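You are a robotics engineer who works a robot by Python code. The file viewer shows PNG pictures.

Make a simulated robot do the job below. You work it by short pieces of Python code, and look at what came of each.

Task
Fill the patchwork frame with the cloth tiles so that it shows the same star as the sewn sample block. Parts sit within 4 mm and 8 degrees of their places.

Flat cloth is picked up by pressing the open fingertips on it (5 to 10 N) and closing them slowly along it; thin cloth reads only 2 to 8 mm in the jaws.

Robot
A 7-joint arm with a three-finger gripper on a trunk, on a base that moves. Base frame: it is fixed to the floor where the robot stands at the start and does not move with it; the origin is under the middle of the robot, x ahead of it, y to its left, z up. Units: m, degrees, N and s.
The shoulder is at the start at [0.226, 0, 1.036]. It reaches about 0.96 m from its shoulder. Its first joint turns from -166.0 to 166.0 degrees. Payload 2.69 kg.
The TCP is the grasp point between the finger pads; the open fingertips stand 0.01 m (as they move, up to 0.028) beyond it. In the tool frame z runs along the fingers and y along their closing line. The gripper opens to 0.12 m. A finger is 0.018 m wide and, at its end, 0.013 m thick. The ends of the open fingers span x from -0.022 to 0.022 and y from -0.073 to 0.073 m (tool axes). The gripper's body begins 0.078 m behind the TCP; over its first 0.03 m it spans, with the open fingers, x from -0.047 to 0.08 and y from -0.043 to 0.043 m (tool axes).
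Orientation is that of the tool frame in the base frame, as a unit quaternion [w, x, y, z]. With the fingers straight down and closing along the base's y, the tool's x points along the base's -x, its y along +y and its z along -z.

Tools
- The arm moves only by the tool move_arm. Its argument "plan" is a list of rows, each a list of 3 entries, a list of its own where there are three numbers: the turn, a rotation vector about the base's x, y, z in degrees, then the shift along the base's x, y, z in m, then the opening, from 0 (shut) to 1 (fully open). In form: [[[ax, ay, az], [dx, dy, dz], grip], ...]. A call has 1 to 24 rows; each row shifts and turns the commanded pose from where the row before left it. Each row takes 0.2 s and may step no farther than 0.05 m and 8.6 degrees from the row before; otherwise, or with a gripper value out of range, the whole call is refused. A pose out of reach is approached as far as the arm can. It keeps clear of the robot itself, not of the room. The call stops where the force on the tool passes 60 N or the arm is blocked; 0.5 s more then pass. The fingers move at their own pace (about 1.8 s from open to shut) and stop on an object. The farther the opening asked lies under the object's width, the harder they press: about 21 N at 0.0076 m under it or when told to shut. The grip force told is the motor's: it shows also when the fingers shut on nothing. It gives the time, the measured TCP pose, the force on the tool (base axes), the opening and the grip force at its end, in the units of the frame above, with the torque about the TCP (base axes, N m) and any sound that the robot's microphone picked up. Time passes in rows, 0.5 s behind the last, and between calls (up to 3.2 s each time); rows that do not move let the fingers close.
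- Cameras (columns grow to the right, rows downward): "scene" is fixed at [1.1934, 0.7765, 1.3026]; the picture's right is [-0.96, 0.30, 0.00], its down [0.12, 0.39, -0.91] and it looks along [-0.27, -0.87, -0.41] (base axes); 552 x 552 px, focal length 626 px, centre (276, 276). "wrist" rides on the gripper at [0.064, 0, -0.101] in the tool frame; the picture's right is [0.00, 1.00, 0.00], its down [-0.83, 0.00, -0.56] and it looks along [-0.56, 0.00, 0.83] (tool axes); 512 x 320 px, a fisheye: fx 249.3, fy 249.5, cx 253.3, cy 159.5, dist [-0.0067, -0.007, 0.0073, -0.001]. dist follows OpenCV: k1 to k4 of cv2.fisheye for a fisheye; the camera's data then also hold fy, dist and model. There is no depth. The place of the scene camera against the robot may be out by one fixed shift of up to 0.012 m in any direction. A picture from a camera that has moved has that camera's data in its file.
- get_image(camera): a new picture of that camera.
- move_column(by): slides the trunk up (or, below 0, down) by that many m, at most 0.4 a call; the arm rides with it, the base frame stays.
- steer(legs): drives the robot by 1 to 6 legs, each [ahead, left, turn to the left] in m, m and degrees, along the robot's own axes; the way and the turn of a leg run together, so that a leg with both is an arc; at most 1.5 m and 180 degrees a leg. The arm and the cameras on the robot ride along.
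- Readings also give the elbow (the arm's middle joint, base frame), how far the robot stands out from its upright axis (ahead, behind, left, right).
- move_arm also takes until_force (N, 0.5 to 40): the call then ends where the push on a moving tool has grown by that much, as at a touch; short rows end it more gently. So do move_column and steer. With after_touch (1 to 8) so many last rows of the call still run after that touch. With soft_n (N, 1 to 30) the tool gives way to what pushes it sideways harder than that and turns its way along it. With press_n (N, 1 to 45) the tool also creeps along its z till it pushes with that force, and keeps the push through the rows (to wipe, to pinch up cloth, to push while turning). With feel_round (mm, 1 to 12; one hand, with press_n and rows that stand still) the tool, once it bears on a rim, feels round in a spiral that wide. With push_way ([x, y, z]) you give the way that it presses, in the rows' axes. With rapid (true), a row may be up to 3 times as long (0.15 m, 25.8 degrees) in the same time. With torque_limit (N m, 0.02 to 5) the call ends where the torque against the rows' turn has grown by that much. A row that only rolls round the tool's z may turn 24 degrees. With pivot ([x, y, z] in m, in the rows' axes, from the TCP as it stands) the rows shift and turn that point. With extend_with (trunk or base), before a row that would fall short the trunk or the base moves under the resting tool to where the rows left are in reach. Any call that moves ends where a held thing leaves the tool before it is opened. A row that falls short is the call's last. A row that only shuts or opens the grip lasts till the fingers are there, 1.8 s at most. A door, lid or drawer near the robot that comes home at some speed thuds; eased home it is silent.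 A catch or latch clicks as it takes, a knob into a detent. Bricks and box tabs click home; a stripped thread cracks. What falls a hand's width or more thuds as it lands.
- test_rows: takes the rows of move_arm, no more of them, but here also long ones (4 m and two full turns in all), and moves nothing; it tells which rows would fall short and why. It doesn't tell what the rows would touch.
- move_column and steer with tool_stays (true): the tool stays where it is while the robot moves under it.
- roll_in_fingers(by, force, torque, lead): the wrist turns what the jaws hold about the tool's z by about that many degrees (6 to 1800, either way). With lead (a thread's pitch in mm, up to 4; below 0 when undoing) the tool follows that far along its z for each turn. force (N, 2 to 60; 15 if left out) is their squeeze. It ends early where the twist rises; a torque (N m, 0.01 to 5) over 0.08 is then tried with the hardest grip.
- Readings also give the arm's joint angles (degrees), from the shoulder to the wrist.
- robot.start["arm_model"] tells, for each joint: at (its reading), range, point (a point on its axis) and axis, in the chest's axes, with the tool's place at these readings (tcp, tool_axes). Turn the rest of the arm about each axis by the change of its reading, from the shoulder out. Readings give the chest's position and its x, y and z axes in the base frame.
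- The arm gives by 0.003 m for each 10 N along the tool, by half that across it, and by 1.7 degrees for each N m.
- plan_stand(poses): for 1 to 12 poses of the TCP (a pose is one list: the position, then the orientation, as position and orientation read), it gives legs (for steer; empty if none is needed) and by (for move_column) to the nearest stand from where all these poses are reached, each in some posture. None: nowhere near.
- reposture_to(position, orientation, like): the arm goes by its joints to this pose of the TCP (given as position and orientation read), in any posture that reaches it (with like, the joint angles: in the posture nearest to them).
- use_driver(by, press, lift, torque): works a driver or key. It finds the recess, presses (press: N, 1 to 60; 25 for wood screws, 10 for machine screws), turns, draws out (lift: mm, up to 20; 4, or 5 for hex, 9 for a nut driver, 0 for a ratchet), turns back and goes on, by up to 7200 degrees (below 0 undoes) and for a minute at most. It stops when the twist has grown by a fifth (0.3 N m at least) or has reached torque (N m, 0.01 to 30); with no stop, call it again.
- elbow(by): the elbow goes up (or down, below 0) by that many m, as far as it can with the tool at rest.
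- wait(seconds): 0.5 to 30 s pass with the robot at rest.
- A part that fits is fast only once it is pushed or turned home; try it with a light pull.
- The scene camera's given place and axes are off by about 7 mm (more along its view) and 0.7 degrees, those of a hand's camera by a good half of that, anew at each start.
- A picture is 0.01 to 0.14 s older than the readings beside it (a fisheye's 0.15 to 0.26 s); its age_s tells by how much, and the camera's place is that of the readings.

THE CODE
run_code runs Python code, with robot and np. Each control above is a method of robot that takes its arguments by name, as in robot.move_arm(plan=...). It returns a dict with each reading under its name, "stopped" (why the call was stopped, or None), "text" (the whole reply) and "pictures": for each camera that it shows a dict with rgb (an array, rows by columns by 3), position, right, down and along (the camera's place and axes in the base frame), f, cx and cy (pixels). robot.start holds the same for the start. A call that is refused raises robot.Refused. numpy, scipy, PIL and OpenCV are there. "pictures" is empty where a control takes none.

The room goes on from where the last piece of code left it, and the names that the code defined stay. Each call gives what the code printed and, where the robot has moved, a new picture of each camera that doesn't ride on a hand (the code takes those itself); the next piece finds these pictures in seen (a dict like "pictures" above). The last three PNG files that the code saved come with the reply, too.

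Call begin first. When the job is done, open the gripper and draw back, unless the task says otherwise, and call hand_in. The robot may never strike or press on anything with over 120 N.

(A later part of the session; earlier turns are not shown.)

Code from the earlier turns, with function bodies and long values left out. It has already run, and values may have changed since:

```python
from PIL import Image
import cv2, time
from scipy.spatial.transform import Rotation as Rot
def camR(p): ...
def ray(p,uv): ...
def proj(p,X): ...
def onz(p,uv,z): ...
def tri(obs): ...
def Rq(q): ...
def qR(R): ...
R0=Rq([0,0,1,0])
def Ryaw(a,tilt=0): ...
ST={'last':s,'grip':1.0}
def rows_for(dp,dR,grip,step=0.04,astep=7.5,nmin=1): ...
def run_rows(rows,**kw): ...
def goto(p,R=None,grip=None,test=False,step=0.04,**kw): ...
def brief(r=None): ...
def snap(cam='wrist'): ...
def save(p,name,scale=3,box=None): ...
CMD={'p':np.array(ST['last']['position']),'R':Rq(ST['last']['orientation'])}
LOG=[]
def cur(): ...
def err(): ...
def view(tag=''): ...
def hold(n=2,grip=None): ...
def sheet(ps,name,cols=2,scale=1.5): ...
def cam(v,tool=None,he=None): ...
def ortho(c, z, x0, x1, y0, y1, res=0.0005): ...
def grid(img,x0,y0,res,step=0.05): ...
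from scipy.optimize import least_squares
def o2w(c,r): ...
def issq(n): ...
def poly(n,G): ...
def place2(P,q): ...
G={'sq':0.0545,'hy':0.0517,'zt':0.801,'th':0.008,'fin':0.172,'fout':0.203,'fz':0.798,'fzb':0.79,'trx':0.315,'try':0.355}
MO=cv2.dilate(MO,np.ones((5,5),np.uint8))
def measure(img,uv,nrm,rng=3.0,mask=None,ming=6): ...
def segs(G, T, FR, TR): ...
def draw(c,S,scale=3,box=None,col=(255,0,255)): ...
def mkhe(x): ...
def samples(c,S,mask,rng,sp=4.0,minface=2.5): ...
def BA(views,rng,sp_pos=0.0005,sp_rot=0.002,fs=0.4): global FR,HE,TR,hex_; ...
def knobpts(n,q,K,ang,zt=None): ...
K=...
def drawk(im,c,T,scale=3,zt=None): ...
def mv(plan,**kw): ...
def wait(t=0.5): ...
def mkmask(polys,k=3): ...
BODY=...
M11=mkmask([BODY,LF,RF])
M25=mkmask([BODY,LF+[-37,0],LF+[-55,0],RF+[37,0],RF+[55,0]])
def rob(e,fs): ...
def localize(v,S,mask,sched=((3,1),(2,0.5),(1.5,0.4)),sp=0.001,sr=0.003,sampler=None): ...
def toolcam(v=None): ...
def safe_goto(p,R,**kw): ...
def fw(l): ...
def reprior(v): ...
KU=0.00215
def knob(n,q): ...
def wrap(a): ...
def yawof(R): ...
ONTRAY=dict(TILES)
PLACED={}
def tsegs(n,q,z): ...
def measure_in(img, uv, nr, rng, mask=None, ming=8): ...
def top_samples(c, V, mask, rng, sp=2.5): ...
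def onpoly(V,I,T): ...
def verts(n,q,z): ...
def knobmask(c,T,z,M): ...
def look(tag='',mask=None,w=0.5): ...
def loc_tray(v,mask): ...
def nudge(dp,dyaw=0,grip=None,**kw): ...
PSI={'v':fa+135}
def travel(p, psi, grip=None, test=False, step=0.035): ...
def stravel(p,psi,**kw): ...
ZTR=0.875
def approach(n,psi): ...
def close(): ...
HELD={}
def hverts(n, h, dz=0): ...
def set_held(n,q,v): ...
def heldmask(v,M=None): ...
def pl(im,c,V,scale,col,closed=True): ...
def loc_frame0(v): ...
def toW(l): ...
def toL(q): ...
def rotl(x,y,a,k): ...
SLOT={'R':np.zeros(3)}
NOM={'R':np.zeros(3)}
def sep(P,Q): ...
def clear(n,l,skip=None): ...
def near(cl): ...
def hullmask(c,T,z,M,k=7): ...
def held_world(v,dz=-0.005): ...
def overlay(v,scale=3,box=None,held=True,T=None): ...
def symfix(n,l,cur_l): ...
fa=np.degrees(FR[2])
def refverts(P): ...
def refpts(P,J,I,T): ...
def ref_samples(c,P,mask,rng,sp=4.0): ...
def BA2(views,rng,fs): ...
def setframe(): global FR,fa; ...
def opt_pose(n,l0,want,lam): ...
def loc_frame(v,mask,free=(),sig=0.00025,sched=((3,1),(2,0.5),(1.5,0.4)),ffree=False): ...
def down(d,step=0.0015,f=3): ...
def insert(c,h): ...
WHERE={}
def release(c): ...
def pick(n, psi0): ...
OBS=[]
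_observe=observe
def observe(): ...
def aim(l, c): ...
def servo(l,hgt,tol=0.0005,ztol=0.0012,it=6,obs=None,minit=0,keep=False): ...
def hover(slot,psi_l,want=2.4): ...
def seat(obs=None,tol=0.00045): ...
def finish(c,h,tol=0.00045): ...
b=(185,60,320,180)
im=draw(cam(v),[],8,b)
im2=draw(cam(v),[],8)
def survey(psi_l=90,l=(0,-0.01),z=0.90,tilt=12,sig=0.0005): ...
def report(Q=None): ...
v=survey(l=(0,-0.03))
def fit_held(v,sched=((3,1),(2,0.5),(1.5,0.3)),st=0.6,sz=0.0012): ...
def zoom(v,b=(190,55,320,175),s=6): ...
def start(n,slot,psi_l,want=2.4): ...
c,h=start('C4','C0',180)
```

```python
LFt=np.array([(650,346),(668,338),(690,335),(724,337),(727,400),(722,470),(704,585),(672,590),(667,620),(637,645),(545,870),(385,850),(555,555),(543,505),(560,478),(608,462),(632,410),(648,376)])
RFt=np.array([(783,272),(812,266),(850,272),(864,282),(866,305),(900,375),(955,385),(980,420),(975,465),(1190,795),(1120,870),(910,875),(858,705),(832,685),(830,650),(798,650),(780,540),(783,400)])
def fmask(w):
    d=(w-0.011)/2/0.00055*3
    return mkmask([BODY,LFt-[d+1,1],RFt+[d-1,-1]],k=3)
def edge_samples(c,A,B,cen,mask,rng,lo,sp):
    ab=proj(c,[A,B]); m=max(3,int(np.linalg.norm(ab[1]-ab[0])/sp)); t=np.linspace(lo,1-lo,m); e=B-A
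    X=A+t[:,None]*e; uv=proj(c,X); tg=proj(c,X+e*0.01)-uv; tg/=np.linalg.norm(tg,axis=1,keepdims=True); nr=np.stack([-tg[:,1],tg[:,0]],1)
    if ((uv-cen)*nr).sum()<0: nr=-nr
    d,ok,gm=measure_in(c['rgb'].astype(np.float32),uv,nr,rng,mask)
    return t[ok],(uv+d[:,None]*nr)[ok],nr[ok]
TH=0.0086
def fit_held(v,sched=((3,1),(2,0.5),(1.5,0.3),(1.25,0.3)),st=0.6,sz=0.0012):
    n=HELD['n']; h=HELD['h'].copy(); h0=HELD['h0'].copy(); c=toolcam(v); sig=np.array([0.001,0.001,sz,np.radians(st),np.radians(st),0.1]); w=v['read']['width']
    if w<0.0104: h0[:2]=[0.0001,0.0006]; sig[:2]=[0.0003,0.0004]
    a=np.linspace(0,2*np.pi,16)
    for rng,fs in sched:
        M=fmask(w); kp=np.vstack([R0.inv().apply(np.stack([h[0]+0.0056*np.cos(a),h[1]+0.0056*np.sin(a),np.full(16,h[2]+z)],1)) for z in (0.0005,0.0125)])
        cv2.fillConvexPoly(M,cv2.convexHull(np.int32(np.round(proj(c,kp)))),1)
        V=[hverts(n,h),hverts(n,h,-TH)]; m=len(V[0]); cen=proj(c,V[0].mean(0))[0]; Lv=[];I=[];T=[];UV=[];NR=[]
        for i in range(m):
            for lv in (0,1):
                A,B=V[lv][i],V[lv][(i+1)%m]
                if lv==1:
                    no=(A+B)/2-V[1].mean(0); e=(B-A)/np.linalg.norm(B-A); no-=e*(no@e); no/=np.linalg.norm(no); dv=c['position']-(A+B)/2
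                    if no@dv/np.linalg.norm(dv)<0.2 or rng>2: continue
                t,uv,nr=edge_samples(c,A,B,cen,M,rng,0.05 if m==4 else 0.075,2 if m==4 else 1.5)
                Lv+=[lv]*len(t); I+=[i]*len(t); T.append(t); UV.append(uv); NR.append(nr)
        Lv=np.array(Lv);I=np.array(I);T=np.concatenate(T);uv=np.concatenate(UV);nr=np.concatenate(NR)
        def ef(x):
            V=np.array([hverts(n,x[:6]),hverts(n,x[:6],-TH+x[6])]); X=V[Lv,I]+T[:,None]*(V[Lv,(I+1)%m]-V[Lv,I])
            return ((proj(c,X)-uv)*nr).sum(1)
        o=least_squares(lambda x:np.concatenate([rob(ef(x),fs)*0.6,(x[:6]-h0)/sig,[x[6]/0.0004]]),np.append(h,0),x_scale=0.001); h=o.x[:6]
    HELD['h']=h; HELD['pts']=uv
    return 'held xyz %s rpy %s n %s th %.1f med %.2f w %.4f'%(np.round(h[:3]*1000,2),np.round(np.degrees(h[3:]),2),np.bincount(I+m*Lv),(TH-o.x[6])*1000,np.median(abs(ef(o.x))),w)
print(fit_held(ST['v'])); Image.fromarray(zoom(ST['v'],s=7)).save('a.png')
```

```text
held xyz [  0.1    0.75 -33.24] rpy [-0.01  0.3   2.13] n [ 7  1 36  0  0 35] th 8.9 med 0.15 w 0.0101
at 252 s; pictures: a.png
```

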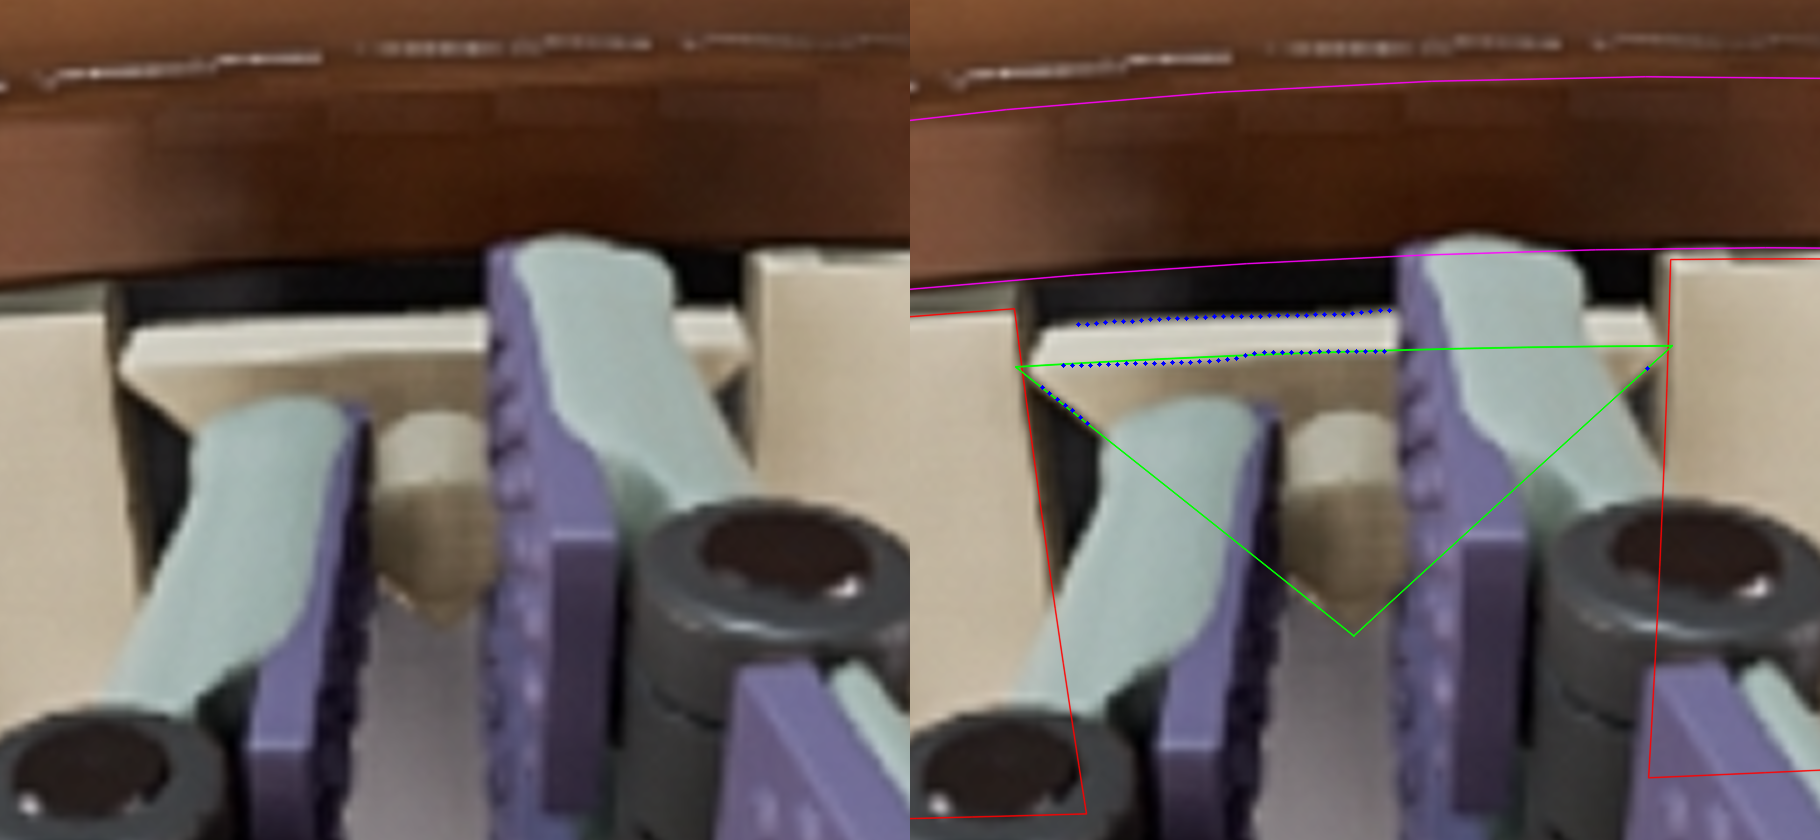

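```python
def observe():
    c,h=_observe(); F=ST['last']['force']
    if F[2]>2.2 and h<0.0035: h=0.0003-F[2]*0.0003      # it bears on the floor
    OBS.append((CMD['p'].copy(),ST['v']['fit'][0].copy(),np.array(ST['last']['position']),h,F)); return c,h
c,h=servo(HELD['ins'],0.013,tol=0.0009,minit=1); finish(c,h)
Image.fromarray(zoom(ST['v'],(160,20,350,150),5)).save('b.png')
c,h=start('C2','C2',0)
```

```text
it1 h 12.1 e [-0.14  0.15] da 0.01 F [-0.1, 0.4, 0.0] cl {'rx': 2.1, 'S1': 1.9, 'S2': 2.2} | d[0.6 0.4 1.2] tr196:0.22 fr124:0.17 pl151:0.14 
STOPPED: stopped in row 9: the force on the tool changed by as much as was asked; the commanded pos
  down: h 0.9 F [0.9, -0.4, -0.6] {'rx': 3.1, 'S1': 2.3, 'S2': 1.8} held xyz [  0.24   0.85 -32.81] rpy [0.01 0.24 1.89] n [ 6  1 35  0  0 35] th 8.8 med 0.35 w 0.0101
   it10 h 1.2 e [ 0.12 -0.25] da -0.37 F [-2.3, 1.3, 0.1] cl {'rx': 0.5, 'S1': 2.8, 'S2': 1.4} | d[ 0.8 -0.2  0.5] tr171:0.21 fr123:0.14 pl158:0.13 
  after d[ 0.6 -0.2 -0.1] tr220:0.23 fr120:0.15 pl244:0.17 {'C4': [0.7, 0.3, -0.5]} 61
  placed C4 C0 off nominal [1.  0.7] -0.1 {'rx': -0.1, 'S1': 3.2, 'S2': 1.8}
pick C2 psi -8.9 e [-0.2  0.3 -0.3] 0.17 tile shift [-0.1  0.  -0.5] j7 148.3
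  0.0111 held xyz [ -0.72   0.29 -33.06] rpy [-0.   -0.23  1.46] n [ 6  0 33  0  0 36] th 8.4 med 0.12 w 0.0111
  0.0111 held xyz [ -0.8    0.23 -32.97] rpy [-0.01 -0.03  1.8 ] n [ 6  0 29  0  0 11] th 8.6 med 0.13 w 0.0111
 slot C2 final [-75.1   0. ] {'rx': 0.5, 'S3': 2.6, 'S4': 2.4} insert [-73.3   0. ] -0.0 {'rx': 2.3, 'S3': 2.6, 'S4': 2.4}
STOPPED: stopped in row 9: the held thing left the tool; the commanded pose is now the measured one
Traceback (most recent call last):
  File "code43", line 8, in <module>
    c,h=start('C2','C2',0)
        ~~~~~^^^^^^^^^^^^^
  File "code41", line 21, in start
    pick(n,psi); vv=ST['v']; z1=zoom(vv); c,h=hover(slot,psi_l,want)
                                              ~~~~~^^^^^^^^^^^^^^^^^
  File "code36", line 30, in hover
    stravel([*kx,ZTR],psi)
    ~~~~~~~^^^^^^^^^^^^^^^
  File "code22", line 78, in stravel
    if r['stopped']: raise RuntimeError(r['stopped'])
                     ^^^^^^^^^^^^^^^^^^^^^^^^^^^^^^^^
RuntimeError: stopped in row 9: the held thing left the tool; the commanded pose is now the measured one
at 286 s; pictures: scene, b.png
```

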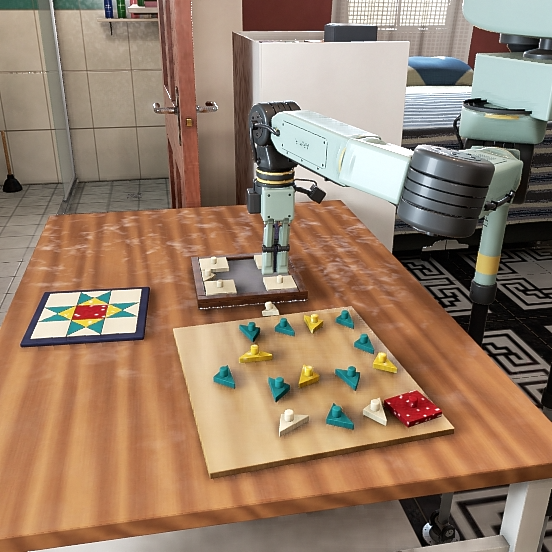

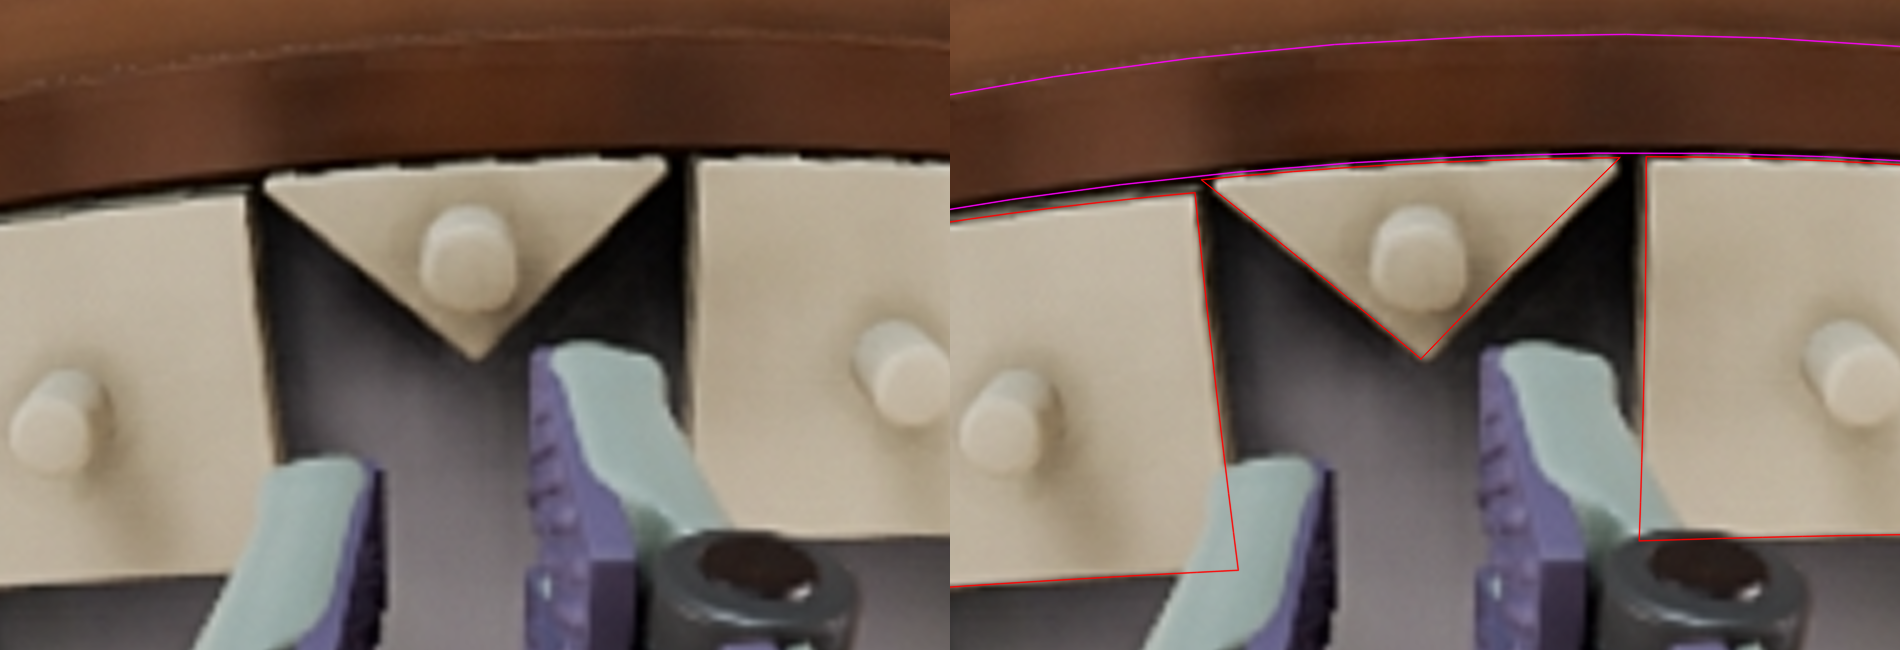

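```python
for l in LOG[-5:]: print(np.round(l[0],4),l[2]['time_s'],l[2]['position'],l[2]['width'],l[2]['finger_force'],l[2]['force'],l[2]['chest position'],l[2]['joint angles'],l[2]['elbow'])
print(LOG[-1][2]['text'])
save(zoom(ST['v']),'b.png',1)
HELD.clear(); PSI['v']=yawof(CMD['R'])
nudge([0,0,0.03],grip=0.2); stravel([0.86,-0.17,0.90],0,grip=1.0); v=look('d',MO,w=0.8); print(loc_frame(v,MO)); Image.fromarray(overlay(v)).save('a.png')
```

```text
[0.9853 0.0214 0.8432] 277.1 [0.9833, 0.0241, 0.8428] 0.0233 0.0 [0.6, -0.1, -0.9] [0.4245, -0.09, 1.0352] [-69.1, 91.5, 84.6, 109.4, 87.1, 94.4, 148.2] [0.6871, 0.2339, 1.0508]
[0.9848 0.0229 0.8292] 278.8 [0.9823, 0.0255, 0.8294] 0.0233 0.0 [0.2, -0.2, -1.0] [0.4245, -0.09, 1.0352] [-69.4, 90.6, 85.9, 109.7, 88.4, 93.4, 148.3] [0.6862, 0.23, 1.0387]
[0.9848 0.0229 0.8292] 281.3 [0.9823, 0.0256, 0.8295] 0.0111 16.4 [-0.1, -0.4, -0.5] [0.4245, -0.09, 1.0352] [-69.4, 90.6, 85.9, 109.7, 88.4, 93.4, 148.3] [0.6862, 0.23, 1.0387]
[0.9848 0.0229 0.8762] 283.2 [0.9827, 0.0244, 0.8775] 0.0111 16.4 [-1.2, 0.8, 0.1] [0.4245, -0.09, 1.0352] [-69.1, 94.1, 81.4, 108.7, 83.7, 96.5, 148.4] [0.6868, 0.2298, 1.0645]
[ 0.8829 -0.1892  0.876 ] 285.9 [0.8829, -0.1892, 0.876] 0.0002 17.9 [-0.3, 0.1, 0.1] [0.4249, -0.0892, 1.0366] [-49.7, 97.8, 80.8, 128.4, 78.7, 92.5, 109.1] [0.7831, 0.1573, 1.0906]
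time_s: 285.9
position: [0.8829, -0.1892, 0.876]
orientation: [0.004, 0.077, 0.997, 0.002]
force: [-0.3, 0.1, 0.1]
wrist_torque: [0.0, -0.01, 0.04]
width: 0.0002
finger_force: 17.9
joint angles: [-49.7, 97.8, 80.8, 128.4, 78.7, 92.5, 109.1]
elbow: [0.7831, 0.1573, 1.0906]
joints allow a turn about the tool's z of: [60.0, -290.0]
trunk travel left (down, up): [-0.612, 0.001]
robot x, y, heading: [0.2999, -0.086, -0.3]
stands out: [0.632, 0.306, 0.312, 0.306]
chest position: [0.4249, -0.0892, 1.0366]
chest axes: [[1.0, -0.0052, 0.0], [0.0052, 1.0, -0.0006], [0.0, 0.0006, 1.0]]
stopped in row 9: the held thing left the tool; the commanded pose is now the measured one
d[-0.2  0.3 -1.3] tr246:0.17 sm29:0.12 fr79:0.11 pl218:0.10
at 289 s; pictures: scene, b.png, a.png
```

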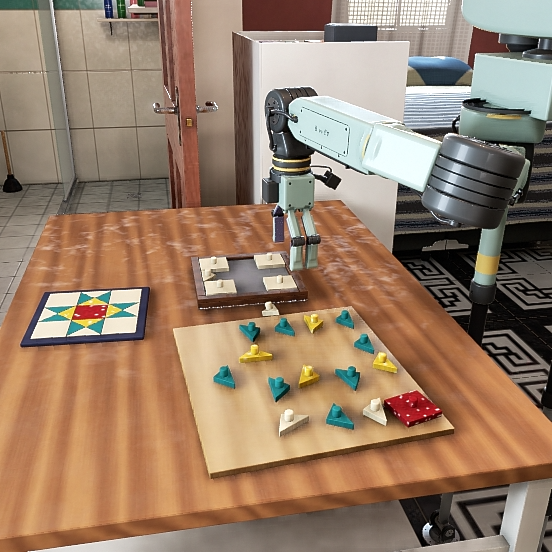

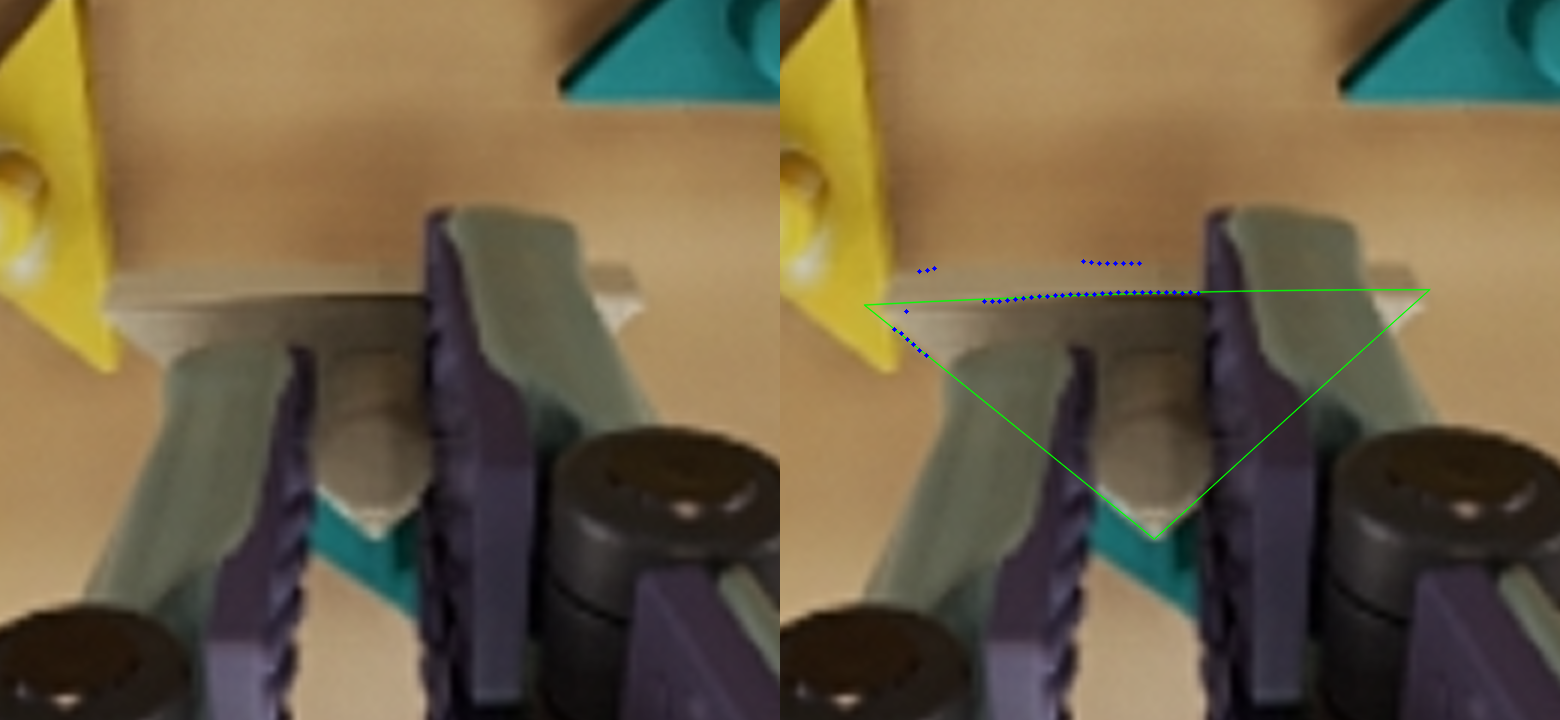

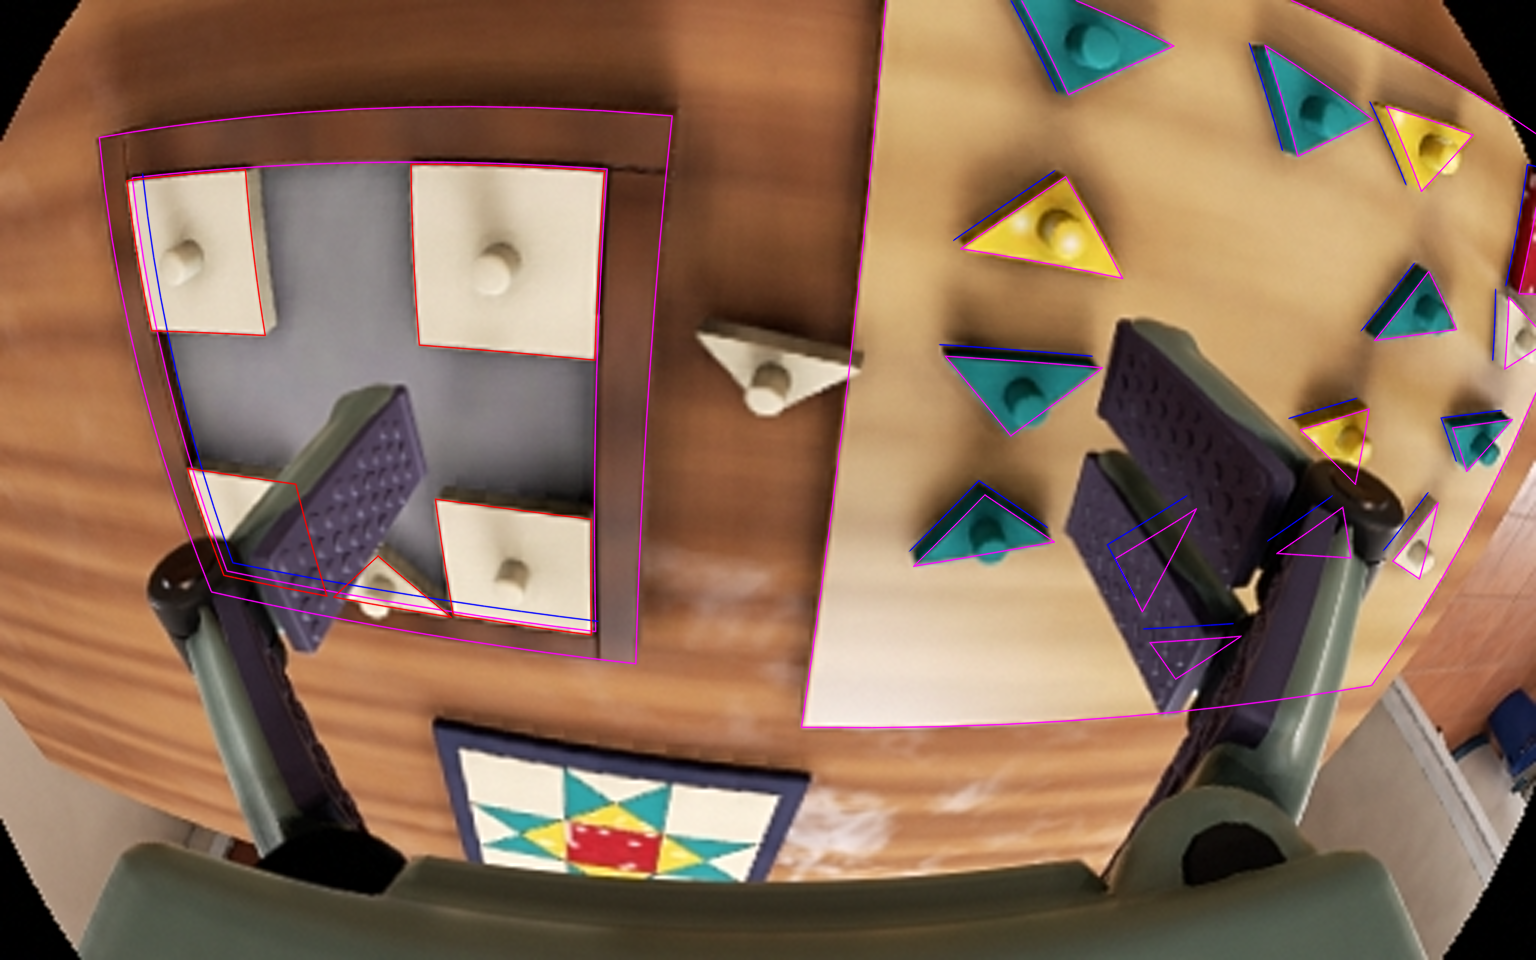

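```python
va=v
stravel([0.895,-0.165,0.865],0,grip=1.0); vb_=look('d',MO,w=0.8); print(loc_frame(vb_,MO))
stravel([0.895,-0.165,0.865],90,grip=1.0); vc=look('d',MO,w=0.8); print(loc_frame(vc,MO))
ca=cam(va); P=onz(ca,np.array([(696,333),(862,369),(785,414)])/3-0.33,0.793); print(P)
def fverts(n,x,dz=0):
    Pq=poly(n,G)-[0 if issq(n) else KU,0]; return Rot.from_euler('xyz',x[3:]).apply(np.column_stack([Pq,np.full(len(Pq),dz)]))+x[:3]
def ktop(x): return x[:3]+Rot.from_euler('xyz',x[3:]).apply([0,0,K[1]])
x=np.array([*P.mean(0)[:2],0.793,np.radians(9),0,np.radians(-10)])
def f(x): return np.concatenate([(proj(ca,fverts('C2',x)[[0,2,1]])-(np.array([(693,332),(865,370),(785,416)])/3-0.33)).ravel(),proj(ca,ktop(x))[0]-(np.array([764,398])/3-0.33),[(x[2]-0.793)/0.002]])
x=least_squares(f,x,x_scale=0.001).x; print(x[:3],np.degrees(x[3:]))
ims=[]
for vv in (va,vb_,vc):
    c=cam(vv); im=draw(c,[],6); pl(im,c,fverts('C2',x),6,(0,255,0)); u=proj(c,x[:3])[0]; cv2.circle(im,tuple(np.int32((proj(c,ktop(x))[0]+.5)*6)),4,(255,0,0),-1); u=np.int32(u*6); ims.append(im[u[1]-300:u[1]+300,u[0]-300:u[0]+300])
Image.fromarray(np.hstack(ims)).save('a.png')
```

```text
d[-0.4 -0.5 -0.5] tr170:0.18 sm32:0.13 fr82:0.14 pl213:0.12 
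d[-0.1 -0.6  1. ] tr283:0.23 sm16:0.10 fr92:0.51 pl84:0.09 
[[ 0.8817 -0.1878  0.793 ]
 [ 0.8932 -0.1381  0.793 ]
 [ 0.909  -0.1611  0.793 ]]
[ 0.8958 -0.1631  0.7937] [24.6503 14.2314  4.5956]
at 295 s; pictures: scene, a.png
```

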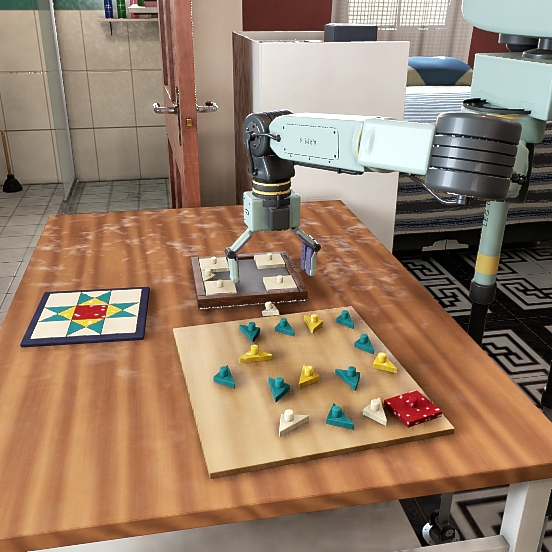

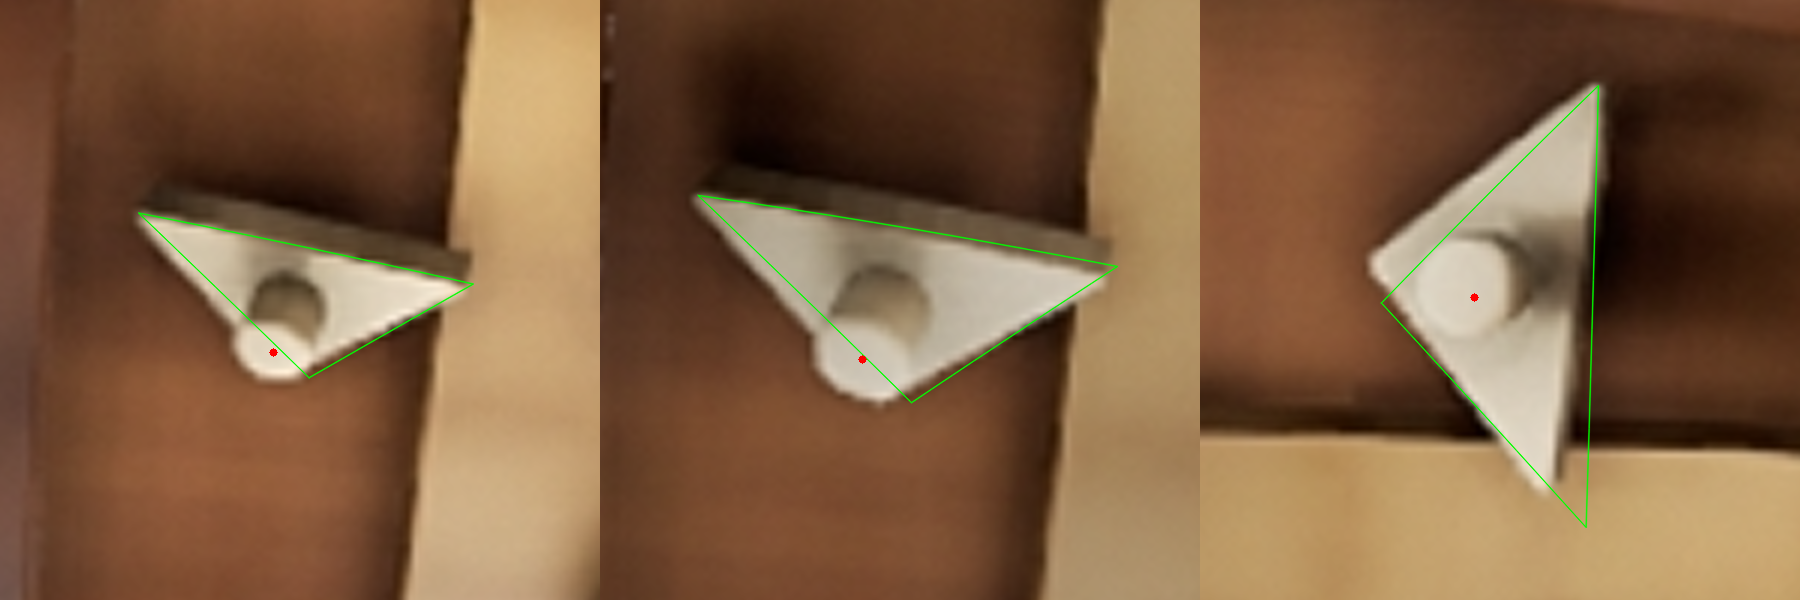

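```python
cs=[cam(vv) for vv in (va,vb_,vc)]; offs=[np.int32(proj(c,x[:3])[0]*6)-300 for c in cs]
cl=[{0:(137,213),2:(474,287),3:(274,350)},{0:(94,196),2:(513,275),3:(262,357)},{0:(400,80),2:(348,498),1:(165,264),3:(265,286)}]
def f(x):
    V=np.vstack([fverts('C2',x),ktop(x)])
    return np.concatenate([proj(c,V[k])[0]-((np.array(u)+o)/6-0.5) for c,o,d in zip(cs,offs,cl) for k,u in d.items()])
o=least_squares(f,x,x_scale=0.001); x=o.x; print(x[:3],np.degrees(x[3:]),np.round(o.fun,1))
a=np.linspace(0,2*np.pi,16)
for rng in (2,1.5):
    obs=[]
    for c in cs:
        M=MO.copy(); kp=np.vstack([x[:3]+Rot.from_euler('xyz',x[3:]).apply(np.stack([0.006*np.cos(a),0.006*np.sin(a),np.full(16,z)],1)) for z in (0,0.0125)]); cv2.fillConvexPoly(M,cv2.convexHull(np.int32(np.round(proj(c,kp)))),1)
        obs.append(top_samples(c,fverts('C2',x),M,rng,sp=1.5))
    o=least_squares(lambda x:np.concatenate([rob(((proj(c,onpoly(fverts('C2',x),I,T))-uv)*nr).sum(1),0.4) for c,(I,T,uv,nr) in zip(cs,obs)]+[f(x)*0.5]),x,x_scale=0.001); x=o.x; print(x[:3],np.degrees(x[3:]))
print(fverts('C2',x,-0.009)); XF=x.copy()
ims=[]
for c,of in zip(cs,offs):
    im=draw(c,[],6); pl(im,c,fverts('C2',x),6,(0,255,0)); cv2.circle(im,tuple(np.int32((proj(c,ktop(x))[0]+.5)*6)),4,(255,0,0),-1); ims.append(im[of[1]:of[1]+600,of[0]:of[0]+600])
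Image.fromarray(np.hstack(ims)).save('a.png'); Image.fromarray(overlay(vc)).save('b.png')
```

```text
[ 0.8982 -0.1644  0.789 ] [15.3327 11.5434 -3.6578] [-0.7 -0.6 -0.2 -0.3 -0.1 -0.3 -0.4 -0.6  0.5  0.3  0.4  0.  -0.3 -0.8 -0.1  0.6 -0.4  0.3 -0.3  0.1]
[ 0.8977 -0.1652  0.7906] [14.17   10.5154 -5.0547]
[ 0.8977 -0.1652  0.7905] [14.112  10.905  -4.9787]
[[ 0.882  -0.1874  0.7777]
 [ 0.9114 -0.1642  0.779 ]
 [ 0.8889 -0.1364  0.7904]]
at 295 s; pictures: a.png, b.png
```

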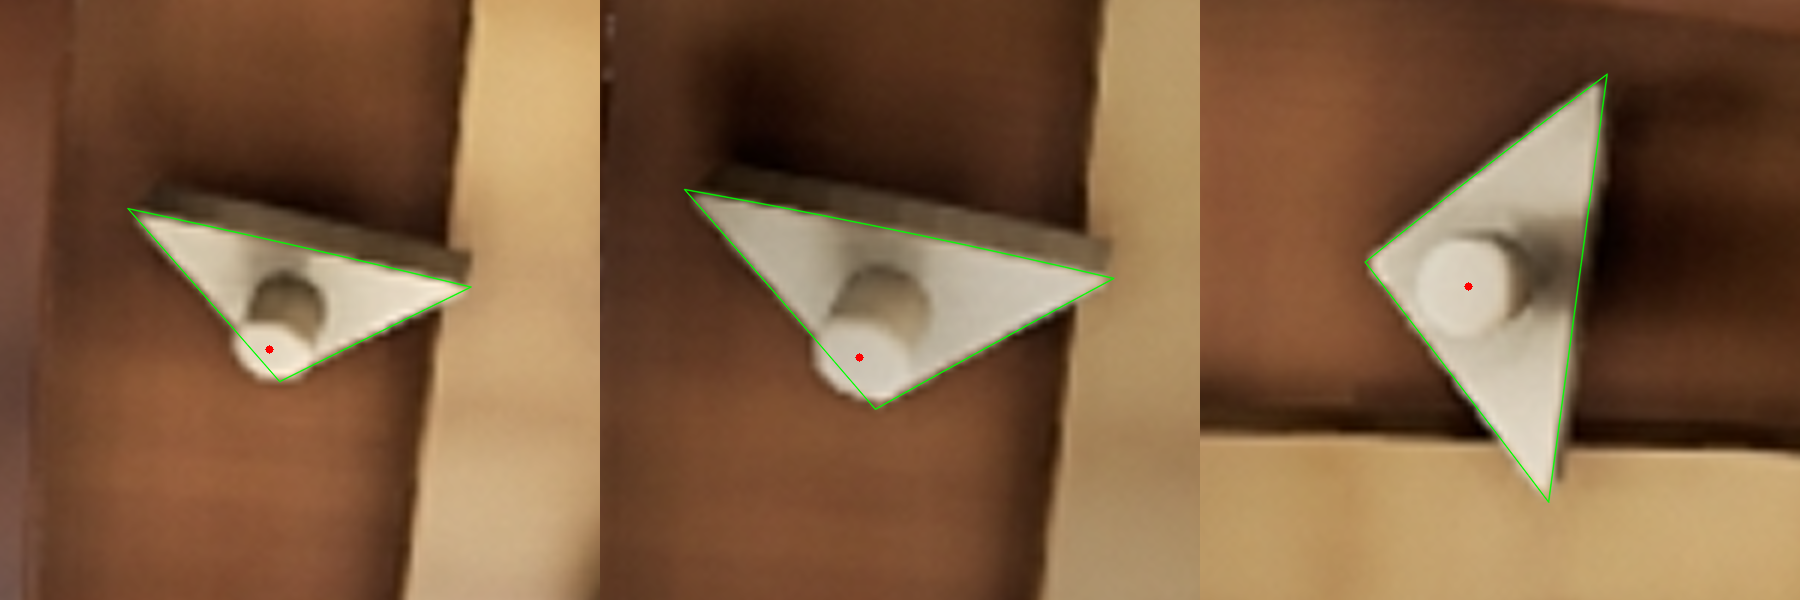

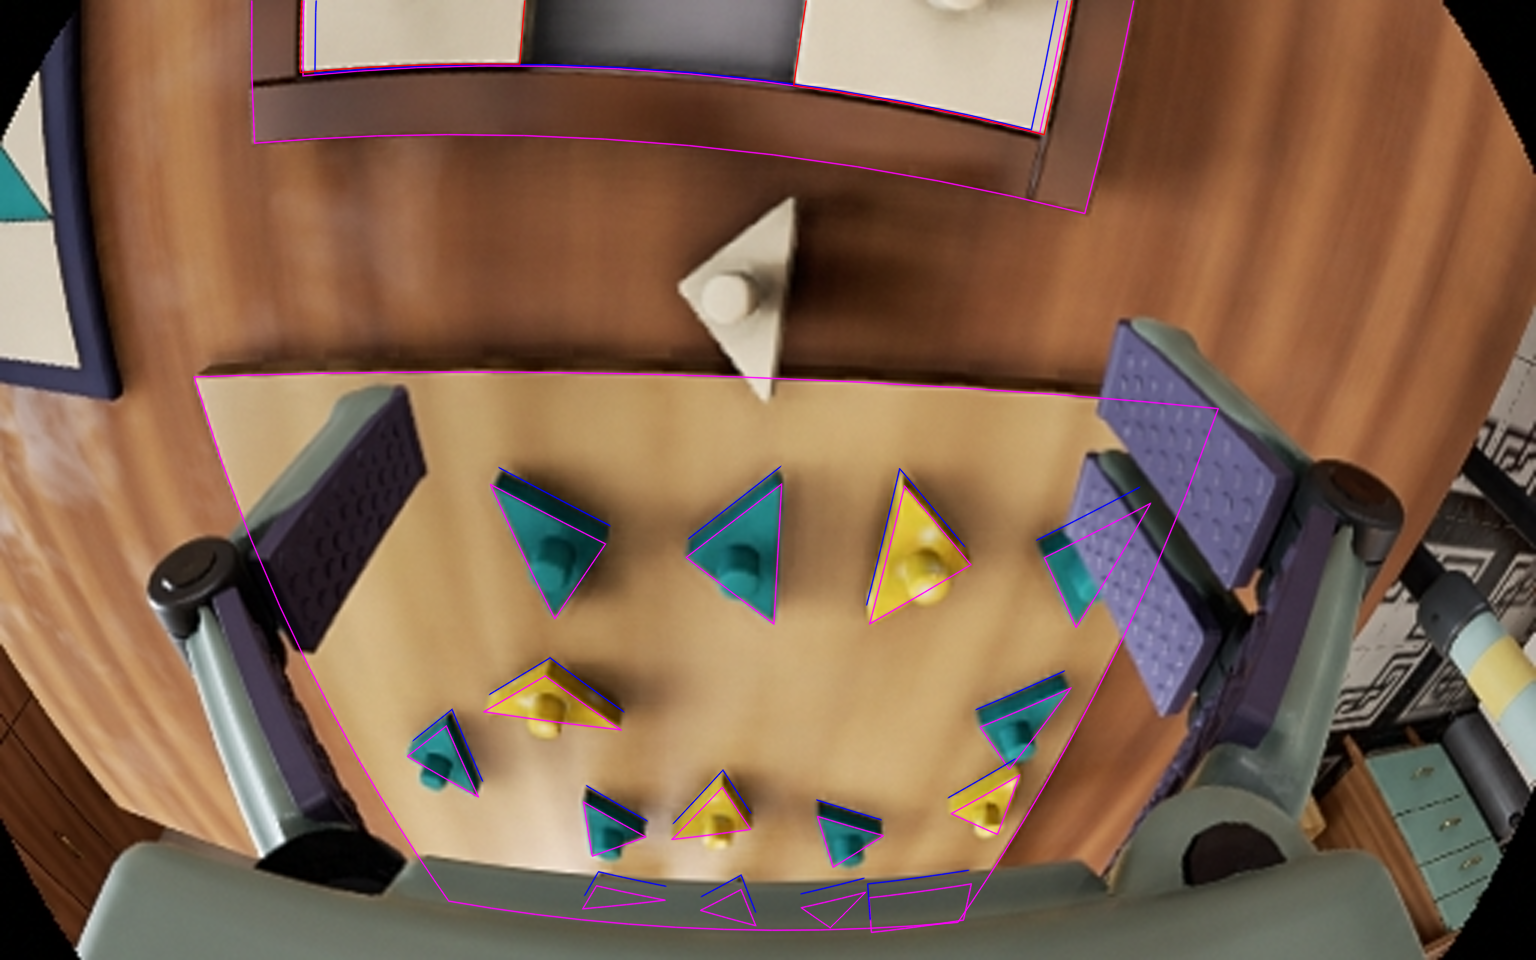

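```python
RT=Rot.from_euler('xyz',XF[3:]); ax=RT.apply([0,0,1]); Rg=RT*R0; pg=XF[:3]+ax*0.0322
stravel([*(pg+ax*0.04)[:2],0.87],-5,grip=0.2)
print(goto(pg+ax*0.03,Rg,test=True)); goto(pg+ax*0.03,Rg,step=0.02); brief()
for d in (0.014,0.004,0.0,0.0):
    v=look('d'); s_=loc_frame(v,M25); e=pg+ax*d-v['fit'][0]; dr=Rg*v['fit'][1].inv(); print(s_,np.round(e*1000,1),dr.as_rotvec(degrees=True),ST['last']['force'])
    if d==0 and np.linalg.norm(e)<0.0008: break
    r=run_rows(rows_for(e,dr,0.2,step=0.005),until_force=4)
v=look('d'); s_=loc_frame(v,M25); print('tile in tool',v['fit'][1].inv().apply(XF[:3]-v['fit'][0])*1000); brief()
c=cam(v); im=draw(c,[],4); pl(im,c,fverts('C2',XF),4,(0,255,0)); Image.fromarray(im[100:900,500:1500]).save('a.png')
```

```text
every row is in reach
t 298.5 p [0.9067, -0.1808, 0.8502] ypr [-5.2 10.9 14.4] F [-0.3, 0.0, 0.6] w 0.0236 ff 0.1 J [-38.0, 103.5, 92.5, 114.6, 73.4, 99.5, 110.6] elb [0.8222, 0.0958, 1.116]
d[-0.1 -0.9  0.3] tr264:0.20 fr92:0.36 pl267:0.07  [ -1.6   4.7 -16. ] [-0.2001  0.0795  0.2498] [-0.4, -0.4, -1.0]
d[-0.7 -0.6 -0.5] tr260:0.14 fr24:0.29 pl242:0.07  [-1.4  3.5 -9.4] [ 0.286  -0.0416 -0.2127] [0.5, 0.3, 0.4]
d[ 1.1 -1.1 -0.9] tr267:0.20 fr13:0.47 pl220:0.10  [-0.6  0.8 -3.8] [-0.1881  0.1516  0.2521] [-0.1, -0.1, 0.0]
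d[-0.6 -0.6 -1.1] tr268:0.18 fr13:1.21 pl211:0.11  [-0.1  0.5  0.3] [-0.2898 -0.3027 -0.2271] [-0.1, -0.1, -0.2]
tile in tool [-0.0161  0.4108 32.0308]
t 303.9 p [0.9035, -0.1734, 0.822] ypr [-4.7 11.2 14.3] F [0.0, 0.2, 0.5] w 0.0236 ff 0.1 J [-38.8, 101.3, 95.5, 115.8, 76.3, 97.5, 110.2] elb [0.8227, 0.1029, 1.1017]
at 304 s; pictures: scene, a.png
```

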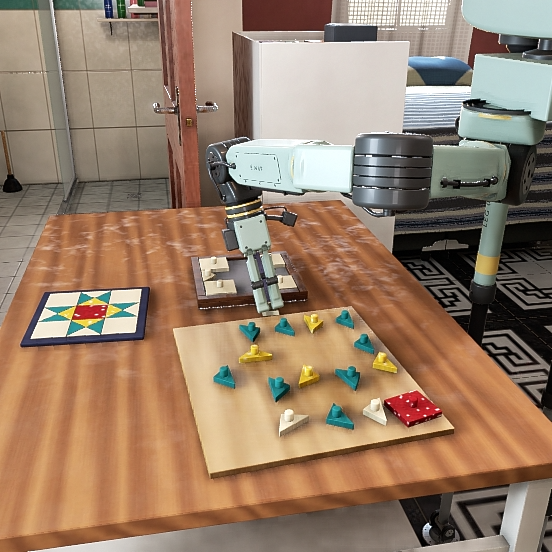

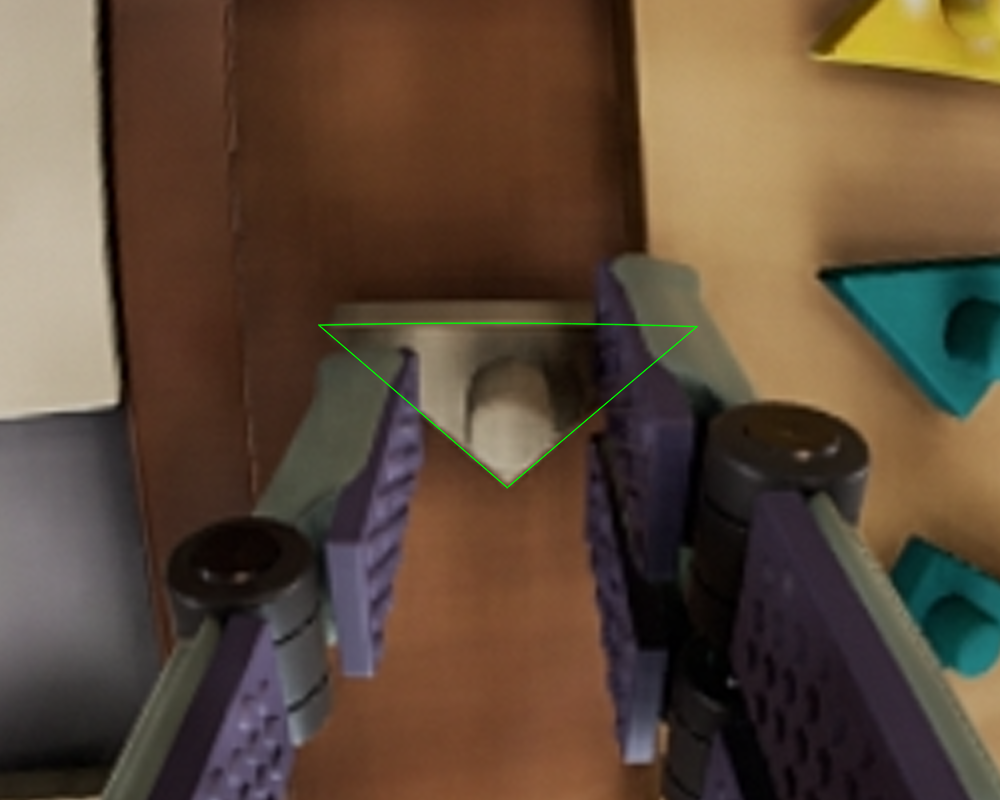

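```python
r=close(); print(r['width'],r['finger_force'])
HELD.clear(); h=np.array([0,0.0004,-0.032,0,0,0.]); HELD.update(n='C2',h0=h.copy(),h=h.copy())
print(fit_held(look(),st=2))
mv([[[0,0,0],[0,0,0.003],0.0]]*10); print(fit_held(look(),st=2))
run_rows(rows_for(np.array([0.04,0.005,0.012]),Ryaw(0)*CMD['R'].inv(),0.0,step=0.01,astep=2)); PSI['v']=0; print(fit_held(look(),st=2)); brief()
goto([1.03,-0.16,0.862],step=0.012); goto([1.03,-0.11,0.845],step=0.012); v=look(); print(fit_held(v,st=2),loc_frame(v,heldmask(v)))
nudge([0,0,G['zt']-HELD['h'][2]+0.005-v['fit'][0][2]]); 
for i in range(6):
    s1=1 if i%2==0 else -1
    r=mv([[[0,0,0],[0,0.03*s1,0],0.0]]*2); print(fit_held(look(),st=2),r['finger_force'])
    if r['stopped']: break
Image.fromarray(zoom(look())).save('a.png')
```

```text
0.0102 14.5
held xyz [  0.19   0.91 -31.93] rpy [ 0.22  1.84 -1.17] n [ 7  0 30  0  0 34] th 8.8 med 0.09 w 0.0102
held xyz [  0.17   0.85 -31.93] rpy [ 0.15  1.85 -1.29] n [ 7  0 32  0  0 29] th 8.8 med 0.10 w 0.0102
held xyz [  0.12   0.7  -32.  ] rpy [ 0.08  1.14 -1.37] n [ 7  0 35  0  0 34] th 8.7 med 0.11 w 0.0102
t 312.5 p [0.9425, -0.1688, 0.8645] ypr [-0.2  0.1  0.1] F [-0.1, -0.2, -0.6] w 0.0102 ff 14.2 J [-49.8, 100.2, 85.9, 118.3, 79.2, 88.9, 111.3] elb [0.7836, 0.155, 1.1008]
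held xyz [  0.12   0.71 -31.99] rpy [ 0.01  1.58 -1.22] n [ 4  0 33  0  0 34] th 8.8 med 0.10 w 0.0102 d[ 0.  -0.5  0.3] tr181:0.20 sm52:0.06 fr18:0.53 pl63:0.08 
held xyz [  0.15   0.72 -31.79] rpy [ 0.14  1.85 -1.79] n [ 6  0 30  0  0 29] th 8.8 med 0.09 w 0.0102 13.9
held xyz [  0.12   0.62 -31.83] rpy [ 0.01  1.31 -1.67] n [ 6  0 32  0  0 29] th 8.7 med 0.12 w 0.0102 14.7
held xyz [  0.14   0.69 -31.83] rpy [ 0.1   1.62 -1.74] n [ 6  0 32  0  0 31] th 8.8 med 0.10 w 0.0102 14.5
held xyz [  0.16   0.7  -31.74] rpy [ 0.11  1.64 -1.82] n [ 6  0 27  0  0 30] th 8.7 med 0.08 w 0.0102 14.7
held xyz [  0.16   0.77 -31.82] rpy [ 0.18  1.76 -1.81] n [ 6  0 28  0  0 29] th 8.8 med 0.08 w 0.0102 14.3
held xyz [  0.13   0.7  -31.89] rpy [ 0.07  1.5  -1.72] n [ 6  0 33  0  0 30] th 8.7 med 0.11 w 0.0102 14.6
at 326 s; pictures: scene, a.png
```

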